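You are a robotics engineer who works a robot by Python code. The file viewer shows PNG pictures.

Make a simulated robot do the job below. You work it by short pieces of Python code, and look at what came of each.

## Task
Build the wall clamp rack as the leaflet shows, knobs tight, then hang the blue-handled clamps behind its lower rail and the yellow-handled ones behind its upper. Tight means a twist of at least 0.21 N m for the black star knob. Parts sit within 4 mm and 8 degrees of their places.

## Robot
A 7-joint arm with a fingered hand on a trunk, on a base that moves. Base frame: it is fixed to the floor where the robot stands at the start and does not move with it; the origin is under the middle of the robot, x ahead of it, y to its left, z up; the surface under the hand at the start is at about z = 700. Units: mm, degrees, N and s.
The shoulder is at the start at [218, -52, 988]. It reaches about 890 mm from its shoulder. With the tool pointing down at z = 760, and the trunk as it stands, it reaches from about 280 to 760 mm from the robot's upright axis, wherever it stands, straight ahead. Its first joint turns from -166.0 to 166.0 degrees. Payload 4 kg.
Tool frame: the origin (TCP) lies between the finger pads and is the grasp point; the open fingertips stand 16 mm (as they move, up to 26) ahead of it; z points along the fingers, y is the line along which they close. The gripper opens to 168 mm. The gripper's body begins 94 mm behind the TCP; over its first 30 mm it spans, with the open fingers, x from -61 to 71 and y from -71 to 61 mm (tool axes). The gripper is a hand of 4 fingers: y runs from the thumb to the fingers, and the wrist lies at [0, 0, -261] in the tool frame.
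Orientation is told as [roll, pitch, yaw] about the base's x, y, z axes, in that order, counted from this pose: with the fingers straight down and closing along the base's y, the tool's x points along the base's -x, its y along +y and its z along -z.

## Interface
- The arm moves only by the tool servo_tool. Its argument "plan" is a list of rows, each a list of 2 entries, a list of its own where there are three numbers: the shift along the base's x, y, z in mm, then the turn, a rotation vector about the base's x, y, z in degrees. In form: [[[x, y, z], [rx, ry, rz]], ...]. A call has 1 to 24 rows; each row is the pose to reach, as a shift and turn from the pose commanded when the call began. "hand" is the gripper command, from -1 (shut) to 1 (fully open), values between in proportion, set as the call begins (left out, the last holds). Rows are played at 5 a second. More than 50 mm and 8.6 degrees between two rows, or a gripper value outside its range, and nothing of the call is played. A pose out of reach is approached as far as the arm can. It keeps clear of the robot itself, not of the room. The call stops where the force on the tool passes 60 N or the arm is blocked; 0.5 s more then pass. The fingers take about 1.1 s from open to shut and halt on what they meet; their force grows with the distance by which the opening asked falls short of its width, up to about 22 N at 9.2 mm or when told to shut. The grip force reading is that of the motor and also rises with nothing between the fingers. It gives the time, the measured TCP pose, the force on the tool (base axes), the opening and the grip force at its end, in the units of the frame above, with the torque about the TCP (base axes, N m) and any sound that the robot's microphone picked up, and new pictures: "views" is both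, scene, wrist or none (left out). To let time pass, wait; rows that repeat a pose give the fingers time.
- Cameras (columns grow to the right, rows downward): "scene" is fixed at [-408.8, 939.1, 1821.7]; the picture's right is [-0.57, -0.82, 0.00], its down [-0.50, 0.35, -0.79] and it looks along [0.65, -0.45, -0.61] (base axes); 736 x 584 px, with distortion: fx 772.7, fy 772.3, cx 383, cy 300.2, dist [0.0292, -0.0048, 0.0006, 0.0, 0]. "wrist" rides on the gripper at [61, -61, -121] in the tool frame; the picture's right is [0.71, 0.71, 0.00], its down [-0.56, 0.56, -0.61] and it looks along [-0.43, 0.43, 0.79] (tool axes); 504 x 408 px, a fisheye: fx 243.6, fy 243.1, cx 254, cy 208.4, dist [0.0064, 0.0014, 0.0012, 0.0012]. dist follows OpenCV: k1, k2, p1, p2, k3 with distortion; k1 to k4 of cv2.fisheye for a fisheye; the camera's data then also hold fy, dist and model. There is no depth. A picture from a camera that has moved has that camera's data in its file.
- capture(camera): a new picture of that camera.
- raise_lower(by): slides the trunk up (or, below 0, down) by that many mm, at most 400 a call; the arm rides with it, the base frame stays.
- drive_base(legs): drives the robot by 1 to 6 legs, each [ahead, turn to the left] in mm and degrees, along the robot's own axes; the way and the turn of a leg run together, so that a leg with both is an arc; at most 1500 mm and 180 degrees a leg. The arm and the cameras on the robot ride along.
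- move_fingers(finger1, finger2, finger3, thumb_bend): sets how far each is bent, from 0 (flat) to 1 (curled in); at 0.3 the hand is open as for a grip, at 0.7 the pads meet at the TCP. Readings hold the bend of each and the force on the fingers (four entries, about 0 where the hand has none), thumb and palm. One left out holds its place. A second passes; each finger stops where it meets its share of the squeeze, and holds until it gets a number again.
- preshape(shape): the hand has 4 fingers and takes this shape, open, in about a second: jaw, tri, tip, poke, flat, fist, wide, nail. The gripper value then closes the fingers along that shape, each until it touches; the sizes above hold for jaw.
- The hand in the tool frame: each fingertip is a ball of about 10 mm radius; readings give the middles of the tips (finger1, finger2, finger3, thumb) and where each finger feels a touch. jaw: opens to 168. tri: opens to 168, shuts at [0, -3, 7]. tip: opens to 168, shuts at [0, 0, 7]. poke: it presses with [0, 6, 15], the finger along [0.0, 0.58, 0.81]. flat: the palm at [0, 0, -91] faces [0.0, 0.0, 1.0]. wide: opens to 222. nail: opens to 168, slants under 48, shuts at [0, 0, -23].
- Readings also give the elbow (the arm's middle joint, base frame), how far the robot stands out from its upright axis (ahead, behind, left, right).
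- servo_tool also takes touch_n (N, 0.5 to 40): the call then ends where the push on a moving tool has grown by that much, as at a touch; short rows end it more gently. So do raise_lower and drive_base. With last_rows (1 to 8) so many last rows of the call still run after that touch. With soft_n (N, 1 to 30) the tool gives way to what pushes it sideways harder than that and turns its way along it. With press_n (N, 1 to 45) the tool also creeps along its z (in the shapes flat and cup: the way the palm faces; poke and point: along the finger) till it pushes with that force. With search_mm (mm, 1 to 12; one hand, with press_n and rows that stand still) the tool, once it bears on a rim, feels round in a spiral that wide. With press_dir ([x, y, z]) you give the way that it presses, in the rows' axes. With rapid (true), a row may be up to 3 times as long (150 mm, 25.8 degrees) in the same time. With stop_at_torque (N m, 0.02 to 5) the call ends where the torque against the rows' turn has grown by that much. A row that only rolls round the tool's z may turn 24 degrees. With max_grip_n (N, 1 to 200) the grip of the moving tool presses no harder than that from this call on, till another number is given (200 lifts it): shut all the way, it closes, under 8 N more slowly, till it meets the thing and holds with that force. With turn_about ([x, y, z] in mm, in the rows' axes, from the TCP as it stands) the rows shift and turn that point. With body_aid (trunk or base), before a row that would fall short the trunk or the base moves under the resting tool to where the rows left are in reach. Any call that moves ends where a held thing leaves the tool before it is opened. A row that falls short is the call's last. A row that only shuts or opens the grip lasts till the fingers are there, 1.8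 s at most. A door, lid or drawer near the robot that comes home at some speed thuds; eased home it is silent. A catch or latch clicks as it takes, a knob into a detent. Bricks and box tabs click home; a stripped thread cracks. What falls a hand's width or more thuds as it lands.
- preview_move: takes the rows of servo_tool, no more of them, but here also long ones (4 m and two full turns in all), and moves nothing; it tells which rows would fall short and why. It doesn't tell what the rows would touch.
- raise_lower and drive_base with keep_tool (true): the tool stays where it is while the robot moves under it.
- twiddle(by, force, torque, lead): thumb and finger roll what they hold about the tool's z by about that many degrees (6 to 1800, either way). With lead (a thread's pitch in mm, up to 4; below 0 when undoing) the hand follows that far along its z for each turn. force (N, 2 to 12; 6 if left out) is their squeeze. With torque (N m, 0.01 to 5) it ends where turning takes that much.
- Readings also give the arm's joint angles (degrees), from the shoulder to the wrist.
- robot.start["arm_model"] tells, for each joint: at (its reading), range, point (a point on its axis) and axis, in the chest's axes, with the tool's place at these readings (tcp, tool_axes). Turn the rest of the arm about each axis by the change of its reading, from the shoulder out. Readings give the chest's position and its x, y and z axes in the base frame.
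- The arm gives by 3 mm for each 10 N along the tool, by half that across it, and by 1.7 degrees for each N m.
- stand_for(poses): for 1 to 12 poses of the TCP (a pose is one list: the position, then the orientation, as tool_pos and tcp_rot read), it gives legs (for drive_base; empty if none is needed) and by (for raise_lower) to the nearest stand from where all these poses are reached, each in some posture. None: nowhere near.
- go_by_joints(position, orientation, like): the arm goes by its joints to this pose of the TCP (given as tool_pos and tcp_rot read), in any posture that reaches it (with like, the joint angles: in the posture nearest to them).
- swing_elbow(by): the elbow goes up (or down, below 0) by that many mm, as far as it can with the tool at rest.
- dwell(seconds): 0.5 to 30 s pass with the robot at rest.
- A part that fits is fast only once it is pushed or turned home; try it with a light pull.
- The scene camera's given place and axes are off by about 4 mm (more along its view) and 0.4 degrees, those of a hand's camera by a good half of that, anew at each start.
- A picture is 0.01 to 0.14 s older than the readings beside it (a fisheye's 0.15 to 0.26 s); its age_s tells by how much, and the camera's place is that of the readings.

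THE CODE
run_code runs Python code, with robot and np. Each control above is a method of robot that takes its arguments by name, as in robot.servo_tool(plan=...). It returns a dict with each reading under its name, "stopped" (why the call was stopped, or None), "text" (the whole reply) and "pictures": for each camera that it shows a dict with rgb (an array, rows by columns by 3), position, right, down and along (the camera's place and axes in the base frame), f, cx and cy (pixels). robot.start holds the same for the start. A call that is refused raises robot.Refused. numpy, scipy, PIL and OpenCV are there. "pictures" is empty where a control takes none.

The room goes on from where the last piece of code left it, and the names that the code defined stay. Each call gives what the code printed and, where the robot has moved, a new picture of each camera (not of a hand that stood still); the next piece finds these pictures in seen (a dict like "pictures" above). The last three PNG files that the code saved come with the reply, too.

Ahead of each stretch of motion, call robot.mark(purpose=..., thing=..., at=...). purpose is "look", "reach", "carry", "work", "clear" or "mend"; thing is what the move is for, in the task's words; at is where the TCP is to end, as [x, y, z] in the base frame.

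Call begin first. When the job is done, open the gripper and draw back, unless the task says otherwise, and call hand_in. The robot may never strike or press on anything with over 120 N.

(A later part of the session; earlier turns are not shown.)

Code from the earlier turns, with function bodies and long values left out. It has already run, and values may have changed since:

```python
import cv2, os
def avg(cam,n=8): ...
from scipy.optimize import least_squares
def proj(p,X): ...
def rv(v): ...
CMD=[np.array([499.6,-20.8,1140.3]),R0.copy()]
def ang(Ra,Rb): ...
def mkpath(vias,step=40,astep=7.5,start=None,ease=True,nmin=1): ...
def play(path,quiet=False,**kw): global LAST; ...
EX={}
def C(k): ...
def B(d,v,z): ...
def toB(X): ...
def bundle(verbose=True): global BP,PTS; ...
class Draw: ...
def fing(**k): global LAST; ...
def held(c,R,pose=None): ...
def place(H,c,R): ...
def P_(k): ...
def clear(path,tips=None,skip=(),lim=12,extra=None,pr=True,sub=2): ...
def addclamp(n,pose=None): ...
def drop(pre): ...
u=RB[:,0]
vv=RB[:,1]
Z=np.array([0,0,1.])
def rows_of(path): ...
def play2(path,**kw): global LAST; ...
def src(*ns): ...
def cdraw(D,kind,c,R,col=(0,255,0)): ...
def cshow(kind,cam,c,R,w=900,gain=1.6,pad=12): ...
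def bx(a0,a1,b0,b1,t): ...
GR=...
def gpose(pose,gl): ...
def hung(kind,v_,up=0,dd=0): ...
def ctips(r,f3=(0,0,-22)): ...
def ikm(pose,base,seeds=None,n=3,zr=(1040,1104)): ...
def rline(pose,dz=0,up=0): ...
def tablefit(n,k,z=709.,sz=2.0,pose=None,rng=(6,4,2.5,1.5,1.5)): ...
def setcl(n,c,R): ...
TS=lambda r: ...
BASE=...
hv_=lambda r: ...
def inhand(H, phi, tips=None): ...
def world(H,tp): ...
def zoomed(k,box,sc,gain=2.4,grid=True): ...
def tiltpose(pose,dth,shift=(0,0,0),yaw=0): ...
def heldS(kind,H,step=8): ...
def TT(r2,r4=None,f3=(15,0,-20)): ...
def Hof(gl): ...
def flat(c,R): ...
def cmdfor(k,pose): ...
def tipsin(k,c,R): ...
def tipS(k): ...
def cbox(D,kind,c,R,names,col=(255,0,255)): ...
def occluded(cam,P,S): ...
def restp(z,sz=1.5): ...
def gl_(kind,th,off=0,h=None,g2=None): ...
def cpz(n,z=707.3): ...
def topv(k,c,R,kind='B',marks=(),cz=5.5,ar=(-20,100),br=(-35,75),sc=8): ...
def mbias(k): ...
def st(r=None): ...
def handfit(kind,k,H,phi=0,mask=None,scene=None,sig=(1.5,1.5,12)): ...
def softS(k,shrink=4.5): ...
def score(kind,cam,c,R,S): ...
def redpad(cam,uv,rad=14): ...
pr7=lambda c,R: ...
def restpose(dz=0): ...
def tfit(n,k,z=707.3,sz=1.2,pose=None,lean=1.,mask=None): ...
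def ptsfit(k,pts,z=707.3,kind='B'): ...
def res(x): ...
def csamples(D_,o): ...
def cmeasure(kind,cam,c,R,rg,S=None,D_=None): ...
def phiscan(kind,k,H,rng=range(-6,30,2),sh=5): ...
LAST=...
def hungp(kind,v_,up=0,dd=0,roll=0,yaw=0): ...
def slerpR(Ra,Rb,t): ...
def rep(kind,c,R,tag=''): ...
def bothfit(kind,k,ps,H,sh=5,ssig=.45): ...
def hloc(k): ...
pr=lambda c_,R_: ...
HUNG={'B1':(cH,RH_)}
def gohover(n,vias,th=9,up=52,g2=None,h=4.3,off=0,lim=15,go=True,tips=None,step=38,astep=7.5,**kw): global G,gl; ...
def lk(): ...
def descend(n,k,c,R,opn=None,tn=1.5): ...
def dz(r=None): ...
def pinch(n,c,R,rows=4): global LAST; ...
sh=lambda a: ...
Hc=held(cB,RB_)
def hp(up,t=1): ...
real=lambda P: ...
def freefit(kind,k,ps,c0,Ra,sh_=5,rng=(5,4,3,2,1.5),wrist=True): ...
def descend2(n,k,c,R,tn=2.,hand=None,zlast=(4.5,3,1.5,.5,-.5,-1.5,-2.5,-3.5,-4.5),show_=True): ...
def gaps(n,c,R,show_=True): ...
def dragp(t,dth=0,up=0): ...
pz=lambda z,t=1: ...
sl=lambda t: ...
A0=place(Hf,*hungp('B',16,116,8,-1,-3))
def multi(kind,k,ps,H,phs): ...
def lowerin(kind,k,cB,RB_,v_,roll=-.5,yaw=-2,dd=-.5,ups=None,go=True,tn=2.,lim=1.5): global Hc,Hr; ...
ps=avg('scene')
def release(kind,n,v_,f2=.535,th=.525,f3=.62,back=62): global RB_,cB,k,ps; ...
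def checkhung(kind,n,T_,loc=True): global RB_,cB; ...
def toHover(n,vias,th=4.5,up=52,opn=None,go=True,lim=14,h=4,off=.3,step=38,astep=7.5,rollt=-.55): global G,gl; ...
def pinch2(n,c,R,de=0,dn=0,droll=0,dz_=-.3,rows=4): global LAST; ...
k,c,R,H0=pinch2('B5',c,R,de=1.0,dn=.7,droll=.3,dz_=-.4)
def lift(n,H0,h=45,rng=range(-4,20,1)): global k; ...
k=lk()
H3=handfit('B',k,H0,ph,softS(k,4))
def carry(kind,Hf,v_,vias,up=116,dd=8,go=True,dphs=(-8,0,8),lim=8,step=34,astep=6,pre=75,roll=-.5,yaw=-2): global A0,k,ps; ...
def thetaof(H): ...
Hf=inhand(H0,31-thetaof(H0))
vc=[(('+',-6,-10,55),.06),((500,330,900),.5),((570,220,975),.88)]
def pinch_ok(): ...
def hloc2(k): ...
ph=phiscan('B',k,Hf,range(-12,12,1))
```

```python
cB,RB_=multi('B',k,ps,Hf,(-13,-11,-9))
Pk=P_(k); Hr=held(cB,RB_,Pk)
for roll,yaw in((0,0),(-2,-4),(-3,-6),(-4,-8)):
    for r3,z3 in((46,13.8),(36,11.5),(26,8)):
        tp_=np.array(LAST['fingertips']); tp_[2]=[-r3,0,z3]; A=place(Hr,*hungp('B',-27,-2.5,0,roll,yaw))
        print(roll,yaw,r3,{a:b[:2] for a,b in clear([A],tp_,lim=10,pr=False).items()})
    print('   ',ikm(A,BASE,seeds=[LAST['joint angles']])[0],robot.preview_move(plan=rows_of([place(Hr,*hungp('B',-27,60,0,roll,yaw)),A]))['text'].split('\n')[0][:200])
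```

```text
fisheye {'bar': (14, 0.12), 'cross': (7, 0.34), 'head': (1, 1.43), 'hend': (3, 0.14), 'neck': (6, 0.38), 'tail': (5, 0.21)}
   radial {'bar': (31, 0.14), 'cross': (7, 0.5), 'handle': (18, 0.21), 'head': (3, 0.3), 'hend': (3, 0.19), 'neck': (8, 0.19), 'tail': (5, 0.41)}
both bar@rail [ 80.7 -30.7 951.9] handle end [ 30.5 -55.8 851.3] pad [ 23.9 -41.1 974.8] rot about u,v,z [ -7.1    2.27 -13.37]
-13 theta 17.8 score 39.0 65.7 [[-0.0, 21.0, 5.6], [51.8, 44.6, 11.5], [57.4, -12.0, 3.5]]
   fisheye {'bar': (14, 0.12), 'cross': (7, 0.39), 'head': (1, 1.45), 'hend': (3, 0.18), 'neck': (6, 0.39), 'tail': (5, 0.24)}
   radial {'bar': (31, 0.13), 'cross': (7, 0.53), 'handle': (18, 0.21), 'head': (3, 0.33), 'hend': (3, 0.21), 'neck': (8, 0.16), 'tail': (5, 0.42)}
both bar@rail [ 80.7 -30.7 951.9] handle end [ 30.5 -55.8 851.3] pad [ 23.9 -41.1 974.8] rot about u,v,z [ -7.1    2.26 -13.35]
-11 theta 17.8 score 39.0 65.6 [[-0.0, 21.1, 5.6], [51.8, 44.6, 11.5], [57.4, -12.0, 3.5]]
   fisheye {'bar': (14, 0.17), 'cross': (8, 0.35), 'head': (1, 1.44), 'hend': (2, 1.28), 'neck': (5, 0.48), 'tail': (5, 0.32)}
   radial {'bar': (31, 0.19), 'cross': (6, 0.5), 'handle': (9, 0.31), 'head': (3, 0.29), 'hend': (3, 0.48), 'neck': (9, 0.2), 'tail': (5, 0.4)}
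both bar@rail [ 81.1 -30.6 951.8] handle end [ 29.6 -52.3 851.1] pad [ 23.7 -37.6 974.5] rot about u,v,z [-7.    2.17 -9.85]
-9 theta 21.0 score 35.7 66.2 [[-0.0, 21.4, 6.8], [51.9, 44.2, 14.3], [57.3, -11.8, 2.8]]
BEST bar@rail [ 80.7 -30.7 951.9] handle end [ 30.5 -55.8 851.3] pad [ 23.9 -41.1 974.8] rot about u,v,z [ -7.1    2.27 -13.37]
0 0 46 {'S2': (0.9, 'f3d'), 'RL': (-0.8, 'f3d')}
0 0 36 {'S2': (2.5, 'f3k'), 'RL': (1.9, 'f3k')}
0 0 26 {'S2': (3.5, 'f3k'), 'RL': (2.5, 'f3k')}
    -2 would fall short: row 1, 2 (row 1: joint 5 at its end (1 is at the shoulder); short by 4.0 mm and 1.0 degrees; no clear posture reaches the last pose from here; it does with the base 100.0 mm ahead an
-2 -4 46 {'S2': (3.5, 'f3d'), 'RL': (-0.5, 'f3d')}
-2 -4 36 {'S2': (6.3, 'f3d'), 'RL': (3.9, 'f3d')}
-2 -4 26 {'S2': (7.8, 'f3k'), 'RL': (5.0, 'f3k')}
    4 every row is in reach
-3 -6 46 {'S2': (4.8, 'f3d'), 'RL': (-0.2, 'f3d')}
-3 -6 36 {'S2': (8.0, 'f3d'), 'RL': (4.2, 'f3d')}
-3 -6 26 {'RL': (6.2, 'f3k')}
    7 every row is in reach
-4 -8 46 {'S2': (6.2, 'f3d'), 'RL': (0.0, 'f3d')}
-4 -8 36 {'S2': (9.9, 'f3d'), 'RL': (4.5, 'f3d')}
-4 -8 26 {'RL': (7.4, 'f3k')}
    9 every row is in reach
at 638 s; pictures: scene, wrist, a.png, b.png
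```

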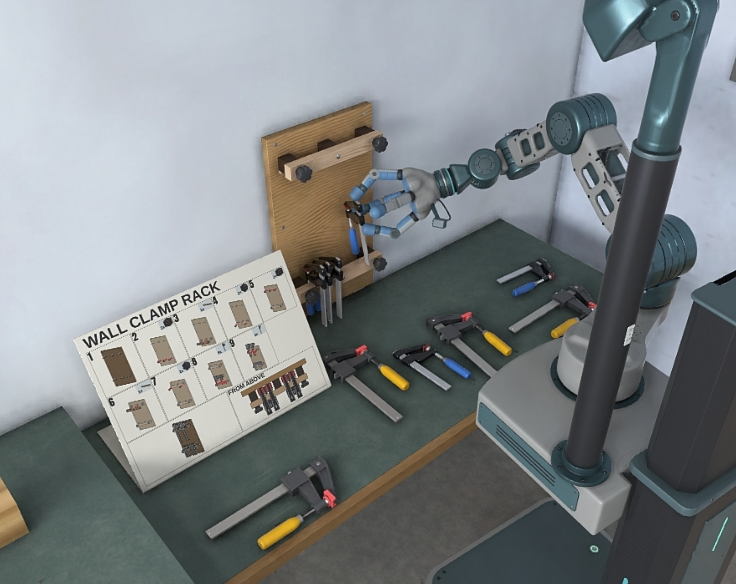

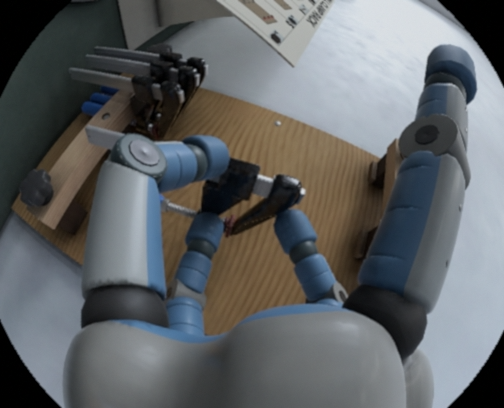

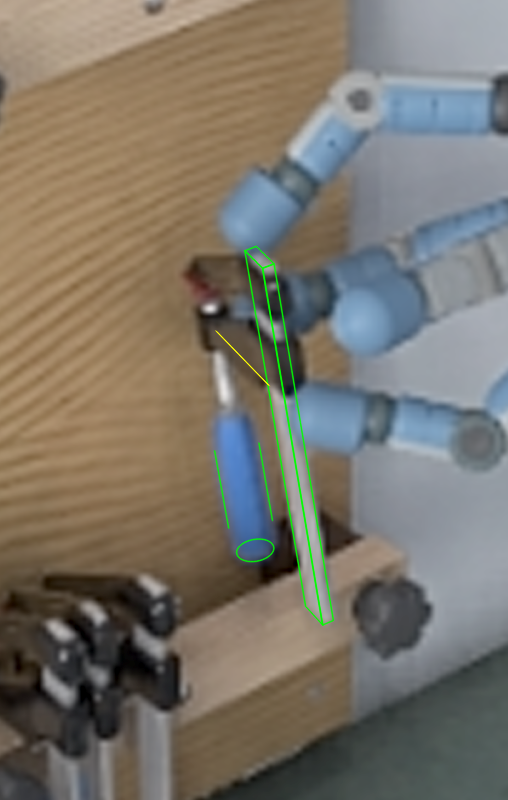

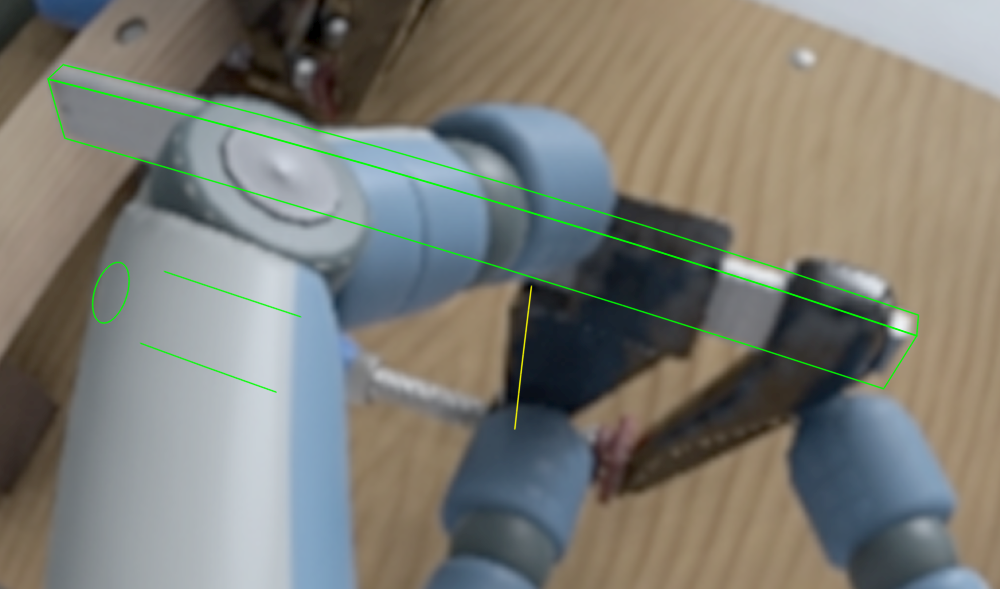

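```python
def lowerin(kind,k,cB,RB_,v_,roll=-.5,yaw=-2,dd=-.5,ups=None,go=True,tn=2.,lim=1.5,first=((1.5,.4),(4,.85))):
    global Hr,Hc
    Pk=P_(k); Hr=held(cB,RB_,Pk); Hc=held(cB,RB_); hs=heldS(kind,Hr); g=GR[kind]
    up0=(cB+RB_@np.array([g['ar'],0,0]))[2]-(g['z']+14); m=np.array([g['ar'],20.,0]); m0=cB+RB_@m
    def hp(up,t=1):
        c1,Rb=hungp(kind,v_,up,dd,roll,yaw); Rm=slerpR(RB_,Rb,t); m1=c1+Rb@m; mm=m0+(m1-m0)*[t,t,1]; return place(Hc,mm-Rm@m,Rm)
    s0=up0-first[-1][0]-5
    ups=ups or list(np.linspace(s0,7,int((s0-7)/11)+2))+[3.5,1.5,.3,-.7,-1.7,-2.7,-3.7,-4.7]
    path=[hp(up0-a,t) for a,t in first]+[hp(x) for x in ups]
    real=[(P[0]+Pk[0]-CMD[0],P[1]) for P in path]
    o=clear(real[:-5],lim=8,extra=hs,pr=False); print(len(path),'up0',round(up0,1),{a:(b[0],b[1],float(b[2])) for a,b in o.items()})
    print('hand only',{a:b[:2] for a,b in clear(real,lim=10,pr=False).items()})
    tx=robot.preview_move(plan=rows_of(path[:24]))['text'].split('\n')[0][:300]; print(tx)
    if not go: return path
    assert tx.startswith('every') and min([b[0] for a,b in o.items() if a not in('RL','RU')]+[9])>=lim
    r=play2(path,touch_n=tn); st(); return r
r=lowerin('B',k,cB,RB_,-24.3,roll=-2.5,yaw=-4.5,dd=-1.5,first=((1,.25),(2.5,.6),(5,.9)))
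k=lk(); ps=avg('scene'); rep('B',*world(Hc,tuple(CMD)),'expected')
cv2.imwrite('a.png',cshow('B',C(ps),*world(Hc,tuple(CMD)),900,1.3,pad=30).im[...,::-1])
```

```text
22 up0 116.4 {'board': (3.8, 'held', 3.0), 'S1': (5.2, 'held', 10.0), 'RL': (2.3, 'held', 16.0), 'S2': (6.6, 'f3d', 16.0)}
hand only {'RL': (-2.1, 'f3d'), 'S2': (1.8, 'f3d')}
every row is in reach
640.8 stopped in row 8: the force on the tool changed by as much as was asked; the commanded pose now lies on the row's line, as far along as the tool got F [ 0.1  -0.01 -0.8 ] tq -0.03 tcp [ 70.34 -30.43 947.5 ] fk [ 71.21 -31.62 948.2 ] [118.1  10.2  69.5] [60.6, -51.8, 64.7, 76.3, -78.8, 2.4, -22.7] [0.0, 0.1, 0.0, 0.0, 0.1, 0.0] None
640.8 fingers pos [753.5, 197.3, 947.5] [78.5, 27.6, -19.4] F [0.1, 0.0, -0.8] tq [-0.01, 0.03, -0.02] bend [0.0, 0.76, 0.51, 0.63] ff [0.0, 0.1, 0.0, 0.0, 0.1, 0.0] tips [[126.9, -0.7, -15.6], [0.2, 2.1, -8.3], [-45.8, 0.3, 13.8], [0.3, -13.5, -0.9]] touch-tip [None, None, None, None] stopped in row 8: the force on the tool changed by as much as was asked; the commanded pose now lies on the row's line, as far along as the tool got None
expected bar@rail [ 69.2 -21.9 912.4] handle end [ 12.2 -30.6 812.8] pad [ 12.3 -25.5 937.1] rot about u,v,z [-2.36 -0.14 -4.61]
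at 642 s; pictures: scene, wrist, a.png
```

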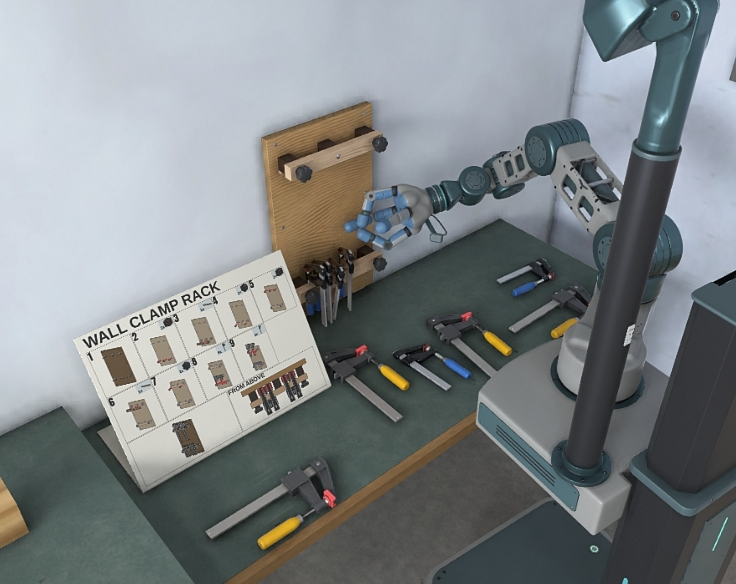

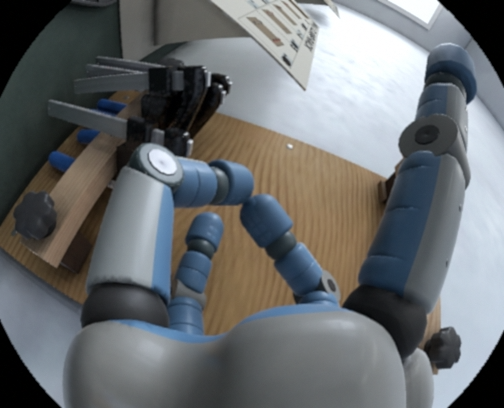

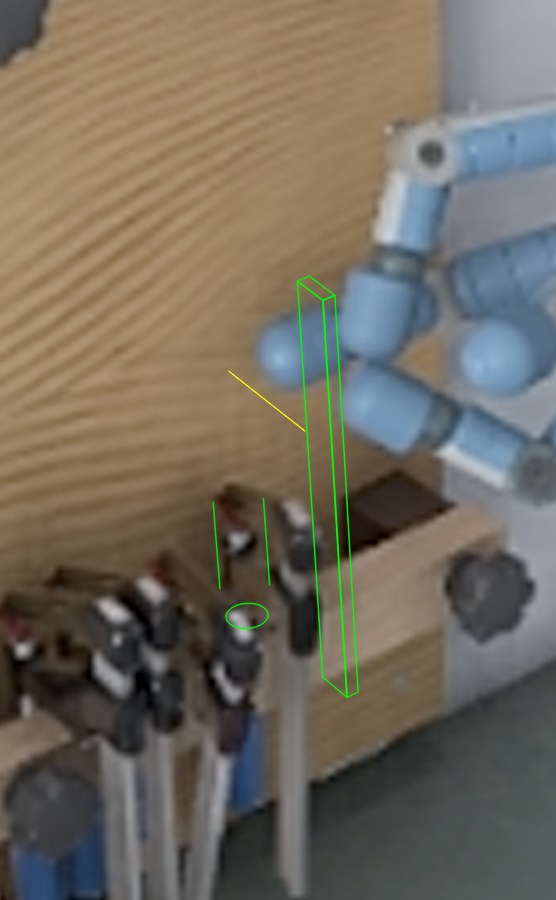

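```python
print(LAST['text'][:600])
k=lk(); ps=avg('scene',12)
def crop(cam,box,sc,gain=1.6):
    im=cam['rgb'][box[1]:box[3],box[0]:box[2]]; im=cv2.resize(im,None,fx=sc,fy=sc,interpolation=cv2.INTER_CUBIC); return (255*np.clip(im/255.,0,1)**(1/gain)).astype(np.uint8)
cv2.imwrite('a.png',crop(C(ps),(285,225,400,340),11,1.5)[...,::-1]); cv2.imwrite('b.png',crop(C(k),(10,40,260,260),6,1.9)[...,::-1])
```

```text
clock: 640.8
tool_pos: [753.5, 197.3, 947.5]
tcp_rot: [78.5, 27.6, -19.4]
contact_force: [0.1, 0.0, -0.8]
wrist_torque: [-0.01, 0.03, -0.02]
grip_width: 114.0
gripper_force: 0.1
shape: fingers
bend: [0.0, 0.76, 0.51, 0.63]
finger forces: [0.0, 0.1, 0.0, 0.0, 0.1, 0.0]
fingertips: [[126.9, -0.7, -15.6], [0.2, 2.1, -8.3], [-45.8, 0.3, 13.8], [0.3, -13.5, -0.9]]
joint angles: [60.6, -51.8, 64.7, 76.3, -78.8, 2.4, -22.7]
elbow: [512.4, -98.7, 1149.4]
joints allow a turn about the tool's z of: [210.0, -190.0]
trunk travel left (down, up): [-552.0, 38.0]
robot x, y, heading: [119.4, 86.8, 0.1]
stand
at 642 s; pictures: a.png, b.png
```

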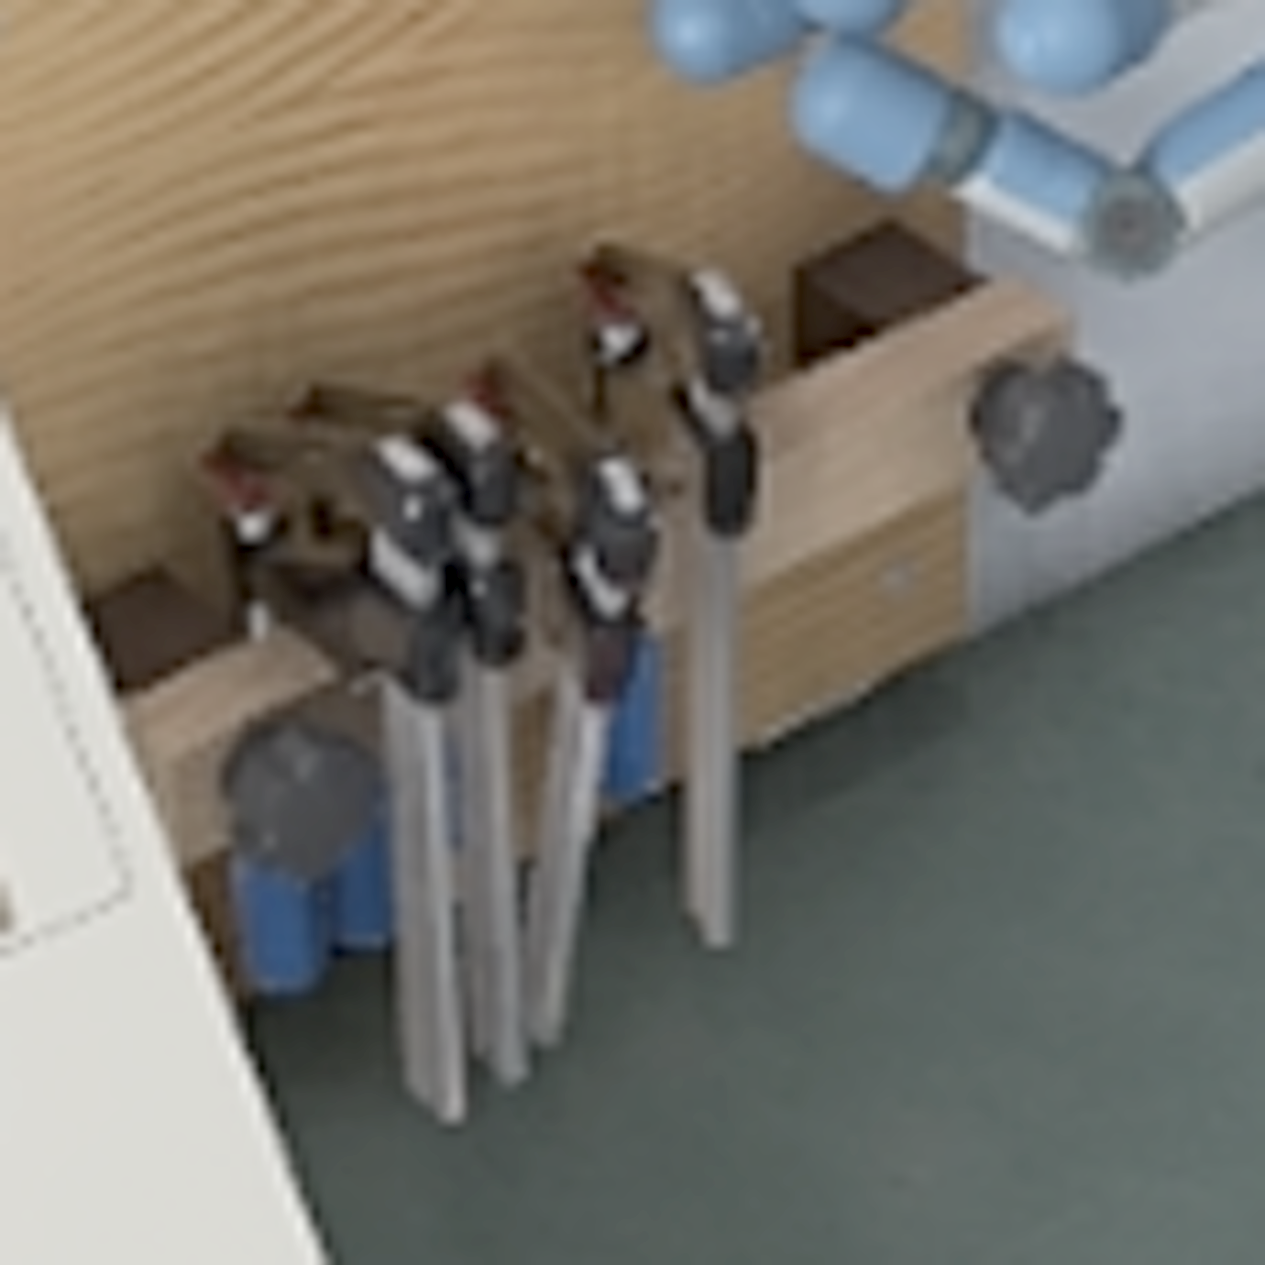

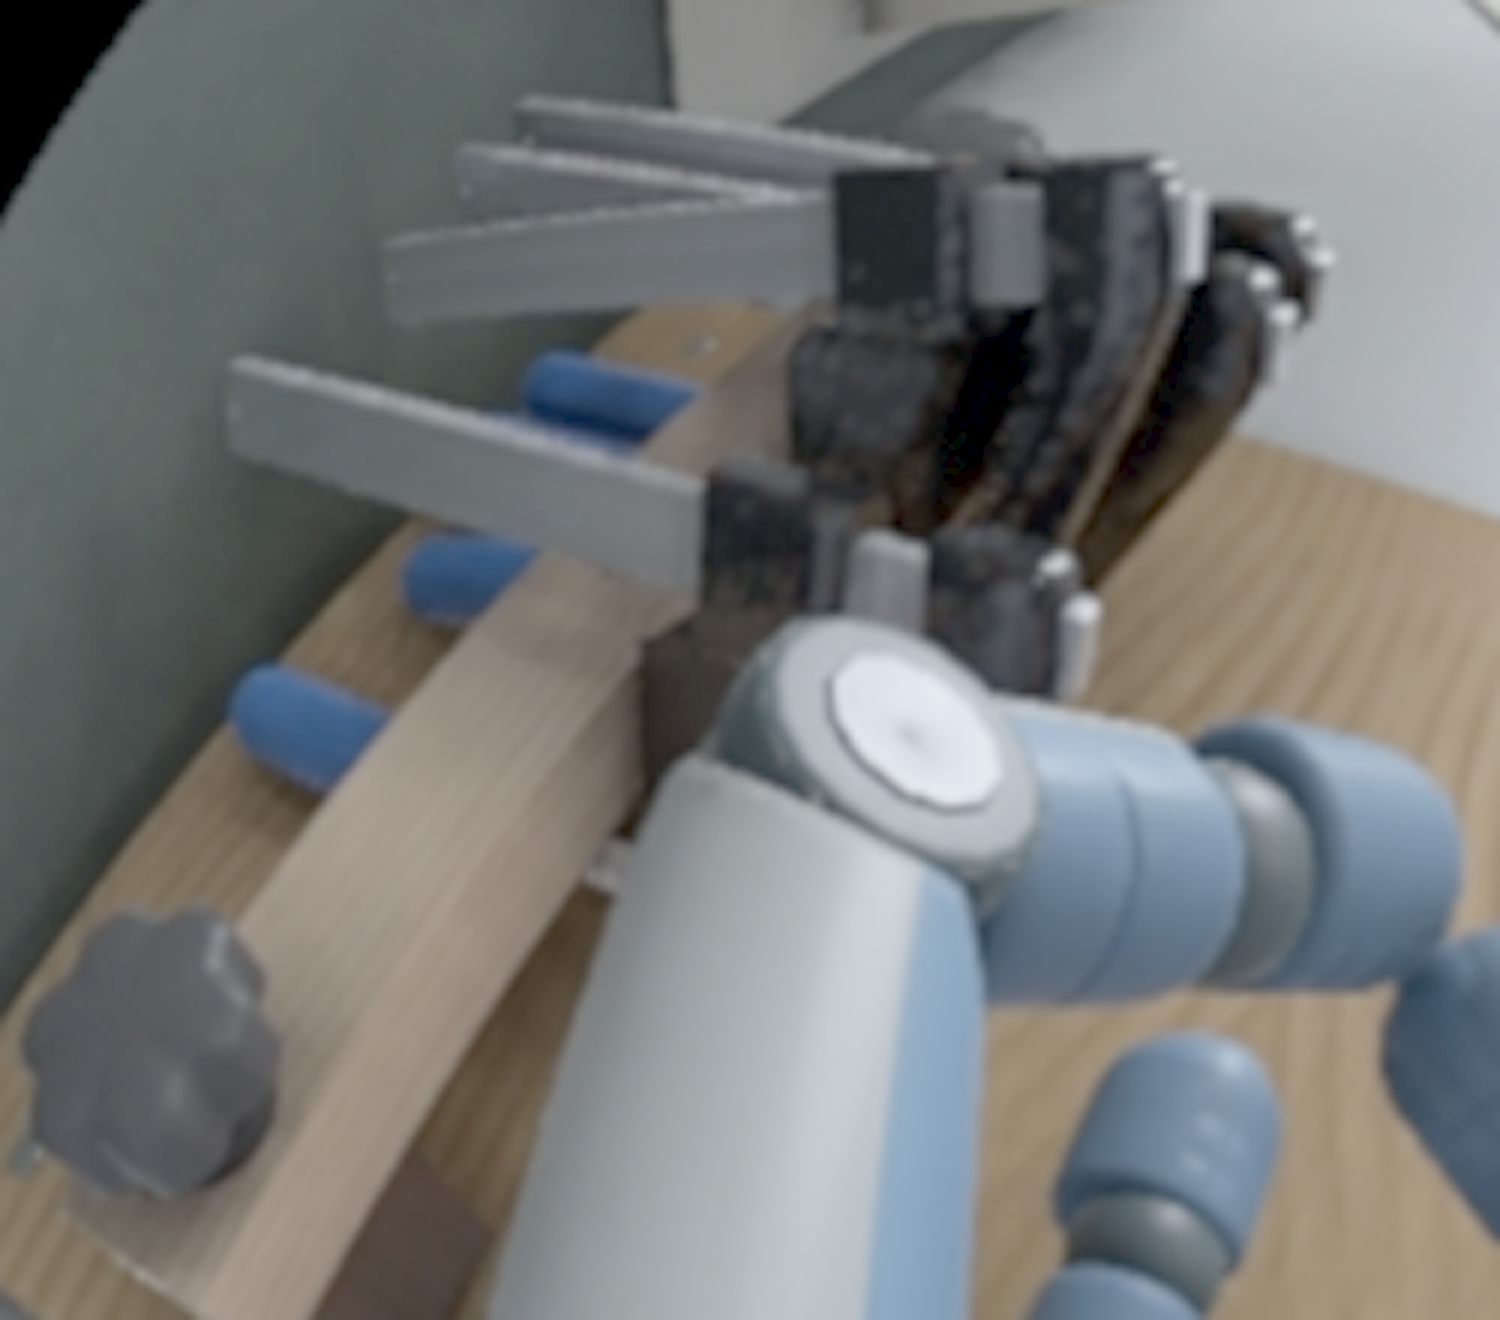

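```python
EX[k]=EX['w140'].copy() if 'w140' in EX else np.zeros(6); print(k,EX[k])
cw,cs_=C(k),C(ps)
def cpx(box,sc,pts): return [np.array(box[:2])+(np.array(p)+.5)/sc-.5 for p in pts]
# hand-picked bar corners: tail outer corner (near face), tail inner corner, head top outer, head top inner, collar lower edge
W5=cpx((10,40),6,[(228,363),(226,452),(1100,612),(1088,695)]); S5=cpx((285,225),11,[(716,948),(712,290)])
W6=cpx((10,40),6,[(383,245),(394,322),(1203,195),(1200,280)]); S6=cpx((285,225),11,[(546,1045),(620,482)])
Lw=[(160.2,-7.2,2.3),(160.2,7.2,2.3),(0,-7.2,2.3),(0,7.2,2.3)]; Ls=[(160.2,-5,0),(0,0,0)]
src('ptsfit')
def pf(W,S,T0,extra=()):
    def pose(x): return T0[0]+x[:3],rv(x[3:])@T0[1]
    def res(x):
        c_,R_=pose(x); o=[(proj(cw,c_+np.array(Lw)@R_.T)-W).ravel()/.7,(proj(cs_,c_+np.array(Ls)@R_.T)-S).ravel()/.4,x[3:]/30]
        o+=[(proj(cam,c_+R_@np.array(l))[0]-q)/s for cam,l,q,s in extra]; return np.concatenate(o)
    s=least_squares(res,np.zeros(6)); print(s.fun.round(1)); return pose(s.x)
T5=pf(W5,S5,hungp('B',-24,-2),[(cs_,(39.8,56.8,0),cpx((285,225),11,[(600,290)])[0],.6),(cw,(162,57.1,0),cpx((10,40),6,[(262,705)])[0],1.)]); rep('B',*T5,'B5')
T6=pf(W6,S6,hungp('B',26,-2),[(cs_,(39.8,56.8,0),cpx((285,225),11,[(490,392)])[0],.6),(cw,(162,57.1,0),cpx((10,40),6,[(432,578)])[0],1.)]); rep('B',*T6,'B6')
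for nm,T in(('B5',T5),('B6',T6)): print(nm,'head',toB(T[0]).round(1),'tail',toB(T[0]+T[1]@[160,0,0]).round(1),'boss',toB(T[0]+T[1]@[64,57,0]).round(1),'arm',[toB(T[0]+T[1]@[65,b,0]).round(1) for b in(12,25,40)])
D=Draw(cs_,np.array([285,225,400,340]),10,1.5); D2_=Draw(cw,np.array([10,40,260,260]),5.5,1.9)
for T in (T5,T6,HUNG['B1'],HUNG['B2']): cdraw(D,'B',*T); cdraw(D2_,'B',*T)
cv2.imwrite('a.png',D.im[...,::-1]); cv2.imwrite('b.png',D2_.im[...,::-1])
```

```text
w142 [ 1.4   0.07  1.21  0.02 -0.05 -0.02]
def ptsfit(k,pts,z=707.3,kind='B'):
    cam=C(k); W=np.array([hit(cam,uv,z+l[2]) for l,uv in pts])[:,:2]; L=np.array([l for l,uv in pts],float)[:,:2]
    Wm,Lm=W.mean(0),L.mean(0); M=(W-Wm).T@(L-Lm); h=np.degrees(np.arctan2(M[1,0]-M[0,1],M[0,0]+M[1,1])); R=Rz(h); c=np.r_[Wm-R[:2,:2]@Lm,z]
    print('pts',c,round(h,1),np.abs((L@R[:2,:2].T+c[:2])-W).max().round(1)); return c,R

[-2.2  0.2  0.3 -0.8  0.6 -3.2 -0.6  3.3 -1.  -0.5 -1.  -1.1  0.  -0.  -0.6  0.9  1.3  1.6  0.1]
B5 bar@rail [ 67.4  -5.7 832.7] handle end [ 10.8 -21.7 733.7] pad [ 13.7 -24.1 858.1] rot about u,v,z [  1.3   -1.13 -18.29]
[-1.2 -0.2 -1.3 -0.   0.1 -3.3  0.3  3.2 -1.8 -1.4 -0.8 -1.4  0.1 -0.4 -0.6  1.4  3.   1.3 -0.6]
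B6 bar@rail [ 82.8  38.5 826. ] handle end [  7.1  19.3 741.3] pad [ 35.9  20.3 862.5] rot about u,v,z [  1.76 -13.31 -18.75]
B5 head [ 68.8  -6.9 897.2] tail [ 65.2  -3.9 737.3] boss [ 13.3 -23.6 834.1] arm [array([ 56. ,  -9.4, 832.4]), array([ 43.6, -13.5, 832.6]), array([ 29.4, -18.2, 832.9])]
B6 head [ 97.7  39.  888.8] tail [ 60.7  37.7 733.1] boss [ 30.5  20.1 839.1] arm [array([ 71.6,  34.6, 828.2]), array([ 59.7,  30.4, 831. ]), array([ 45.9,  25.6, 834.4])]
at 642 s; pictures: a.png, b.png
```

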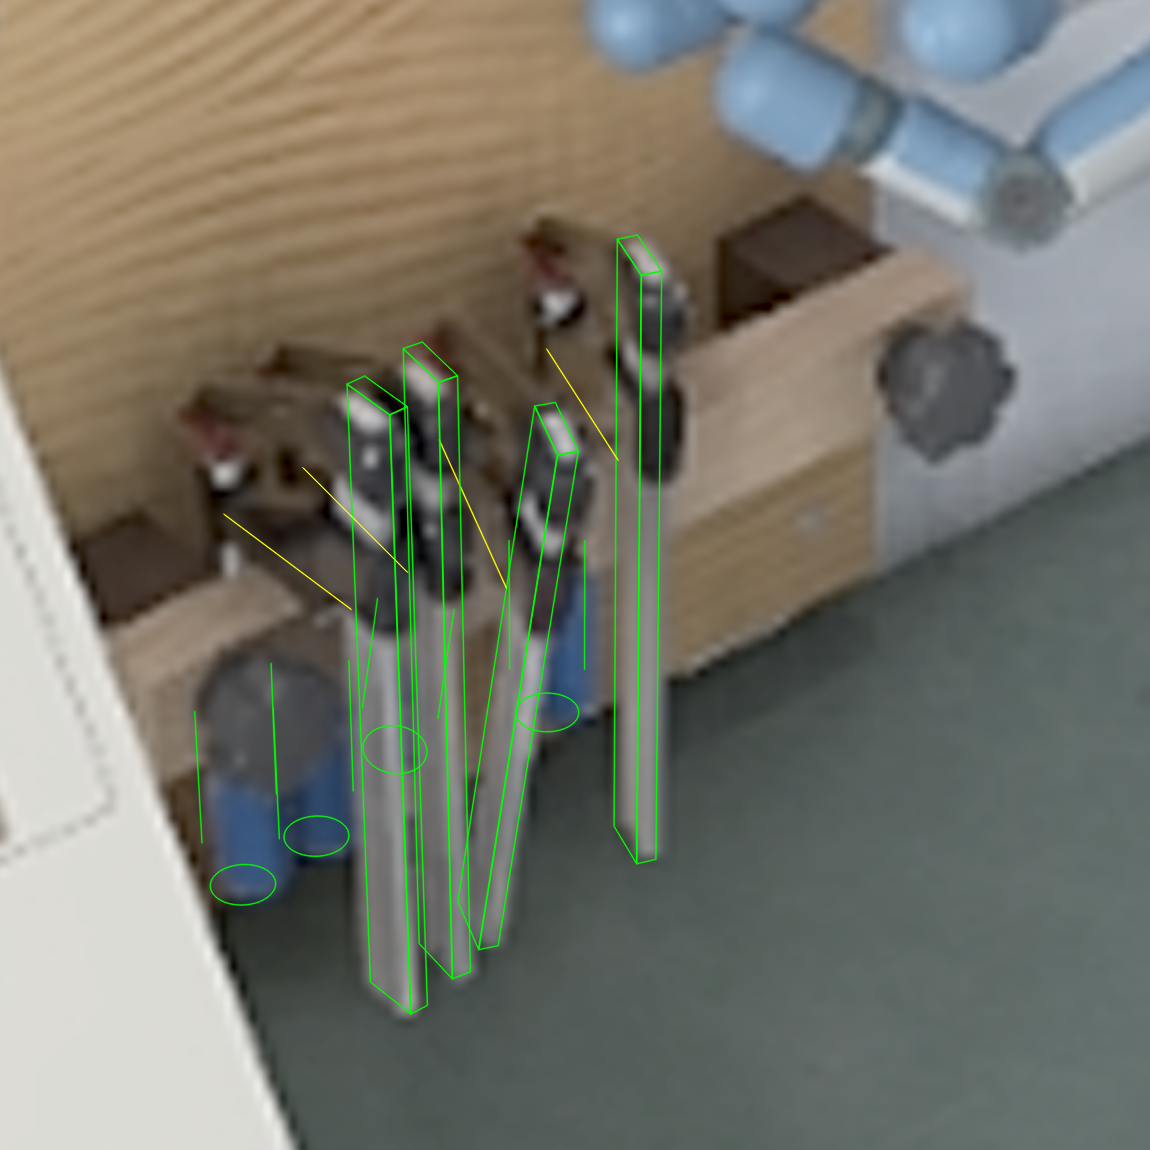

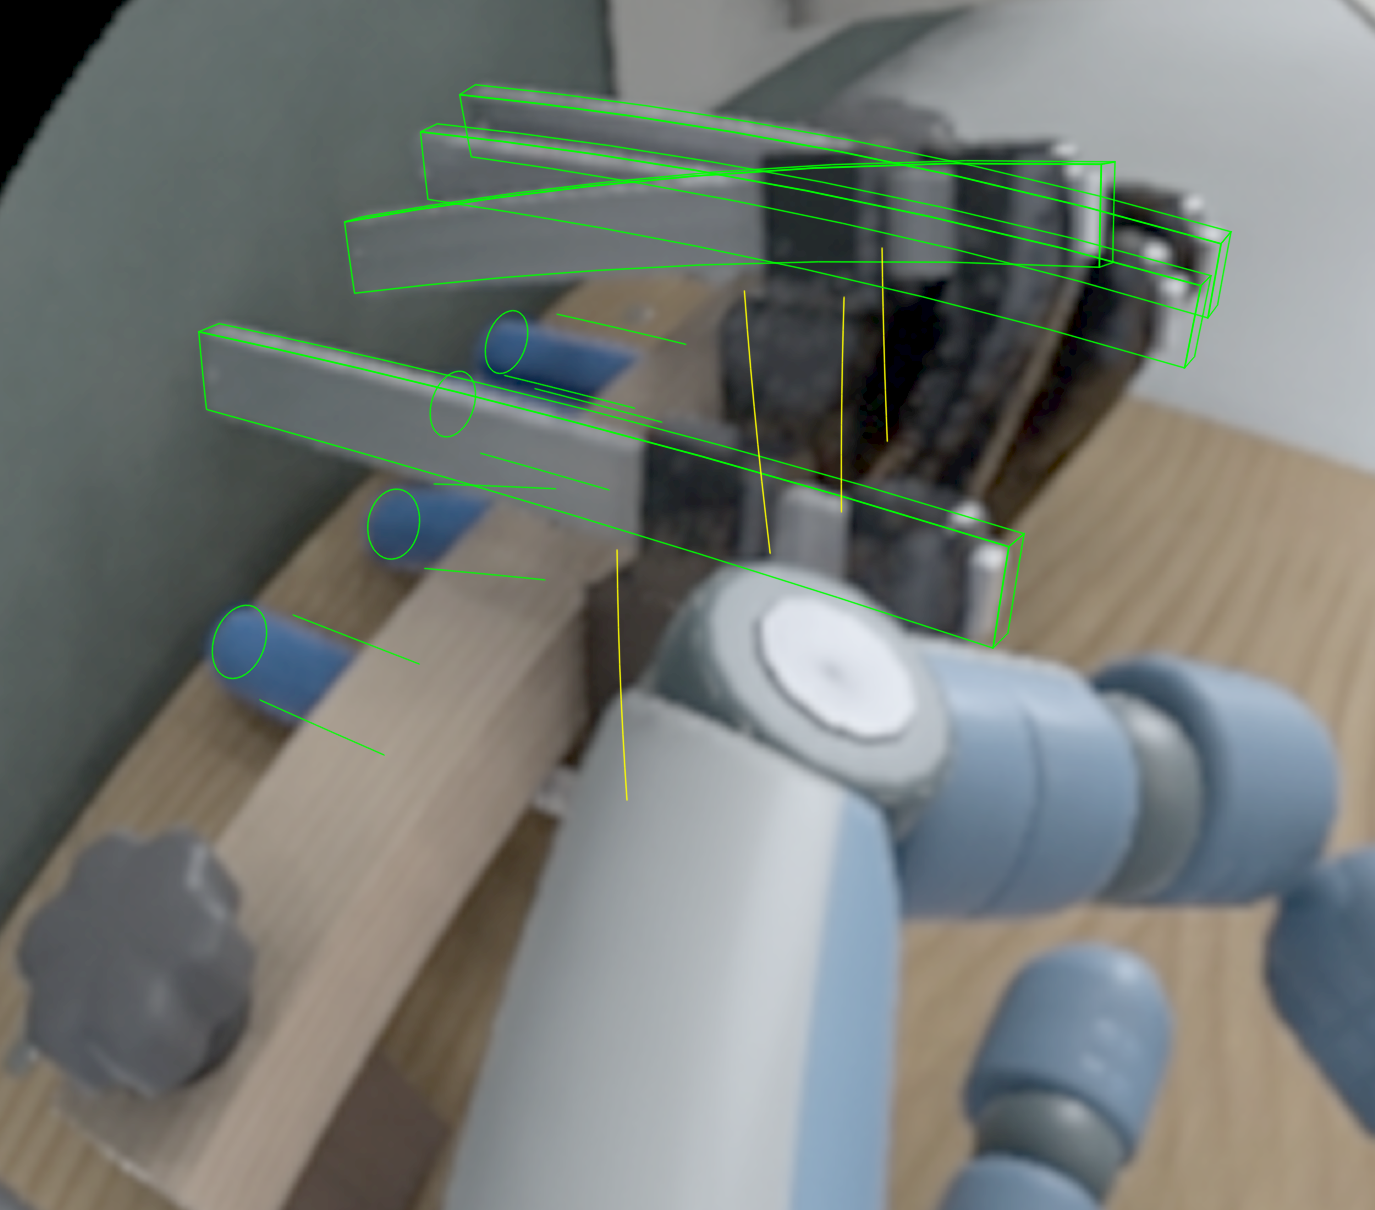

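```python
for nm,T in(('B5',T5),('B6',T6)):
    c_,R_=freefit('B',k,ps,*T,rng=(2,1.5,1.5)); HUNG[nm]=T; drop(nm); addclamp(nm,T)
zt=u*np.cos(np.radians(20))-Z*np.sin(np.radians(20)); Rm=np.c_[np.cross(-vv,zt),-vv,zt]
front=lambda T,a=45:T[0]+T[1]@np.array([a,-11.5,0])
for nm in('B1','B2','B6','B5'): print(nm,toB(front(HUNG[nm])).round(1))
tipP=lambda d,v_,z:(B(d,v_,z)-Rm[:,2]*7,Rm)
f6=toB(front(T6)); pre=tipP(f6[0]+9.2+16,f6[1]+7,f6[2]+3)
pa=mkpath([(B(135,-30,945),slerpR(CMD[1],Rm,.25))],step=30,astep=7)
pb=mkpath([(B(150,10,905),slerpR(CMD[1],Rm,.7)),pre],start=pa[-1],step=30,astep=7); pb+=[pb[-1]]
print(ang(CMD[1],Rm),len(pa),len(pb)); clear(pa,lim=25); clear(pb,TS(11),lim=25); clear(pb[:5],lim=25)
print(robot.preview_move(plan=rows_of(pa+pb+[tipP(92,26,850),tipP(95,-2,850),tipP(91,-26,850)]))['text'].split('\n')[0][:300])
```

```text
radial {'bar': (29, 0.1), 'cross': (7, 0.17), 'handle': (13, 0.25), 'head': (3, 0.32), 'hend': (3, 0.69), 'neck': (6, 0.49), 'tail': (5, 0.26)}
   fisheye {'bar': (31, 0.15), 'cross': (7, 0.26), 'handle': (9, 0.09), 'hend': (3, 0.26), 'neck': (9, 0.86), 'tail': (4, 0.72)}
free bar@rail [ 67.5  -6.8 834.1] handle end [ 11.9 -24.  734.7] pad [ 14.1 -26.4 859.2] rot about u,v,z [  1.28  -0.8  -19.54]
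   radial {'bar': (31, 0.1), 'cross': (7, 0.19), 'handle': (13, 0.28), 'head': (3, 0.01), 'hend': (3, 0.39), 'neck': (6, 0.33), 'tail': (5, 0.27)}
   fisheye {'bar': (29, 0.27), 'cross': (9, 0.27), 'handle': (6, 0.77), 'hend': (3, 0.62), 'neck': (7, 0.58), 'tail': (4, 0.23)}
free bar@rail [ 82.7  38.  826.7] handle end [  7.7  17.6 741.7] pad [ 36.1  18.4 862.9] rot about u,v,z [  1.94 -13.13 -20.16]
B1 [ 86.4  68.5 853.4]
B2 [ 85.4  55.7 855. ]
B6 [ 97.9  42.3 842.4]
B5 [ 78.7  -2.4 852. ]
102.51325492589176 5 13
clear {'B5fj': (23.4, 'f3t', np.float64(1.5)), 'B5fj2': (24.5, 'f3t', np.float64(1.5)), 'B5bar': (24.9, 'f3t', np.float64(1.5))}
clear {'NLR': (13.2, 'f3t', 0), 'B6fj': (14.5, 'f2t', 10), 'B6bar': (17.2, 'f2t', 12), 'B6col': (12.0, 'f2t', 12), 'Y2pad': (2.7, 'f3t', 12), 'Y2boss': (4.7, 'f3t', 11), 'Y2fj2': (6.6, 'f3t', 11), 'Y2arm': (9.6, 'f3t', 12), 'Y2screw': (18.1, 'f3t', 12), 'table': (23.7, 'f3t', 11)}
clear {}
would fall short: row 16, 17, 18 (row 16: joint 4, 6 at its end (1 is at the shoulder); short by 9.0 mm and 4.0 degrees; another posture of the arm reaches the last pose; with body_aid the robot looks for a place from which the rows are in reach)
at 642 s; pictures: scene, wrist
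```

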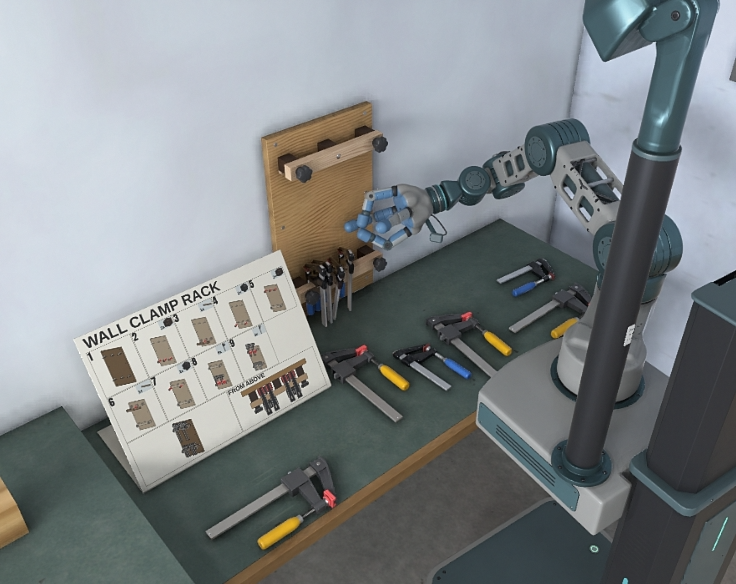

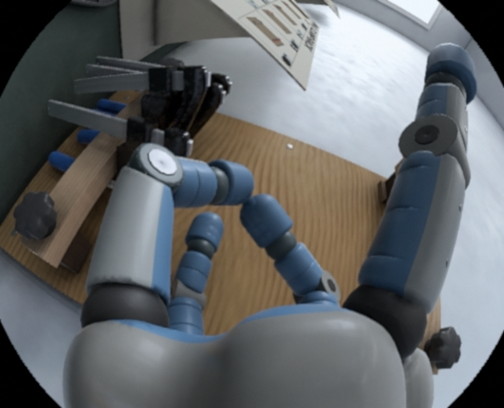

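```python
for tilt,yw in((35,0),(40,0),(40,8),(43,0)):
    zt=u*np.cos(np.radians(tilt))-Z*np.sin(np.radians(tilt)); Rm=rv(Z*yw)@np.c_[np.cross(-vv,zt),-vv,zt]
    pre=tipP(f6[0]+9.2+14,f6[1]+6,f6[2]+4)
    pa=mkpath([(B(140,-30,950),slerpR(CMD[1],Rm,.25))],step=30,astep=7)
    pb=mkpath([(B(150,10,905),slerpR(CMD[1],Rm,.72)),pre],start=pa[-1],step=30,astep=7); pb+=[pb[-1]]
    print(tilt,yw,round(ang(CMD[1],Rm)),len(pa),len(pb)); clear(pa,lim=20); clear(pb,TS(11),lim=20); clear([tipP(92,26,850),tipP(88,-26,850)],TS(11),lim=20,skip=('B5','B6'))
    print(robot.preview_move(plan=rows_of(pa+pb+[tipP(92,26,850),tipP(95,-2,850),tipP(91,-26,850),tipP(125,-26,860)]))['text'].split('\n')[0][:200])
```

```text
35 0 110 5 14
clear {}
clear {'B6fj': (12.9, 'f2t', 11), 'B6bar': (15.0, 'f2t', 12), 'B6col': (9.7, 'f2t', 12)}
clear {'B1bar': (18.0, 'f4d', 0), 'B1fj': (19.3, 'f4d', 0), 'B1col': (12.4, 'f4d', 0), 'B2bar': (8.4, 'f4d', 0), 'B2fj': (16.8, 'f4d', 0), 'B2col': (2.7, 'f4d', 0)}
every row is in reach
40 0 112 6 15
clear {}
clear {'B6fj': (13.1, 'f2t', 12), 'B6bar': (15.0, 'f2t', 13), 'B6col': (9.7, 'f2t', 13)}
clear {'board': (13.6, 'f1t', 1), 'B1bar': (17.6, 'f4d', 0), 'B1fj': (17.8, 'f4d', 0), 'B1col': (11.9, 'f4d', 0), 'B2bar': (8.1, 'f4d', 0), 'B2fj': (15.6, 'f4d', 0), 'B2col': (2.4, 'f4d', 0)}
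Traceback (most recent call last):
  File "code371", line 7, in <module>
    print(robot.preview_move(plan=rows_of(pa+pb+[tipP(92,26,850),tipP(95,-2,850),tipP(91,-26,850),tipP(125,-26,860)]))['text'].split('\n')[0][:200])
          ~~~~~~~~~~~~~~~~~~^^^^^^^^^^^^^^^^^^^^^^^^^^^^^^^^^^^^^^^^^^^^^^^^^^^^^^^^^^^^^^^^^^^^^^^^^^^^^^^^^^^^^^^^^^
Refused: the rows must be a list of 1 to 24 entries
at 642 s; pictures: scene, wrist
```

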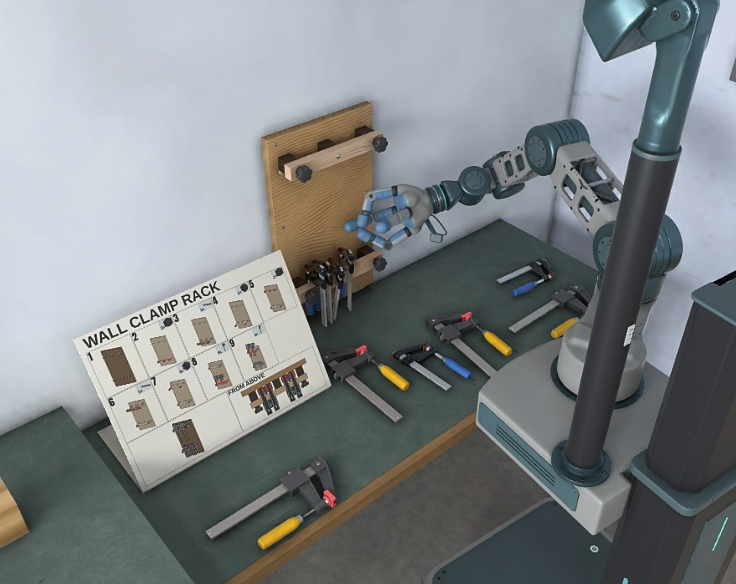

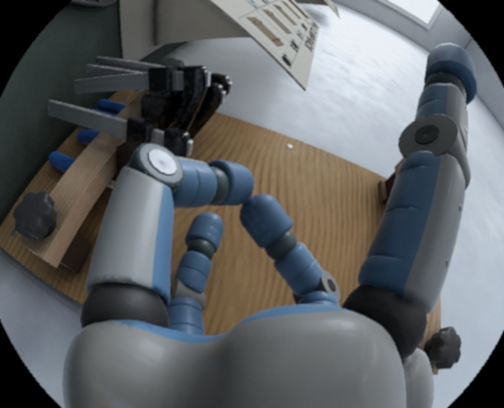

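```python
zt=u*np.cos(np.radians(35))-Z*np.sin(np.radians(35)); Rm=np.c_[np.cross(-vv,zt),-vv,zt]
pre=tipP(f6[0]+9.2+14,f6[1]+5,f6[2]+3)
pa=mkpath([(B(140,-30,950),slerpR(CMD[1],Rm,.25))],step=30,astep=7)
pb=mkpath([(B(150,10,905),slerpR(CMD[1],Rm,.72)),pre],start=pa[-1],step=30,astep=7); pb+=[pb[-1]]
robot.mark(purpose='mend',thing='blue-handled clamps knocked askew',at=pre[0].tolist())
play(pa,quiet=True); play(pb,quiet=True,hand=hv_(11)); st(); print(LAST['joint angles'])
k=lk(); ps=avg('scene')
D=Draw(C(k),np.array([60,40,440,360]),3.5,1.6)
for nm in('B1','B2','B6','B5'): cdraw(D,'B',*HUNG[nm])
cv2.imwrite('a.png',D.im[...,::-1])
```

```text
647.0 tip pos [687.1, 266.6, 849.9] [-0.1, 55.2, -173.6] F [0.1, 0.5, -0.5] tq [0.0, 0.02, -0.02] bend [0.27, 0.71, 0.27, 0.71] ff [0.1, 0.1, 0.1, 0.0, 0.1, 0.1] tips [[97.6, 0.3, 5.3], [-0.1, 5.8, 6.4], [-97.5, 0.3, 5.3], [-0.3, -6.1, 4.9]] touch-tip [None, None, None, None] None None
[65.7, -127.2, 48.4, 102.7, 42.6, -7.9, 136.4]
at 647 s; pictures: scene, wrist, a.png
```

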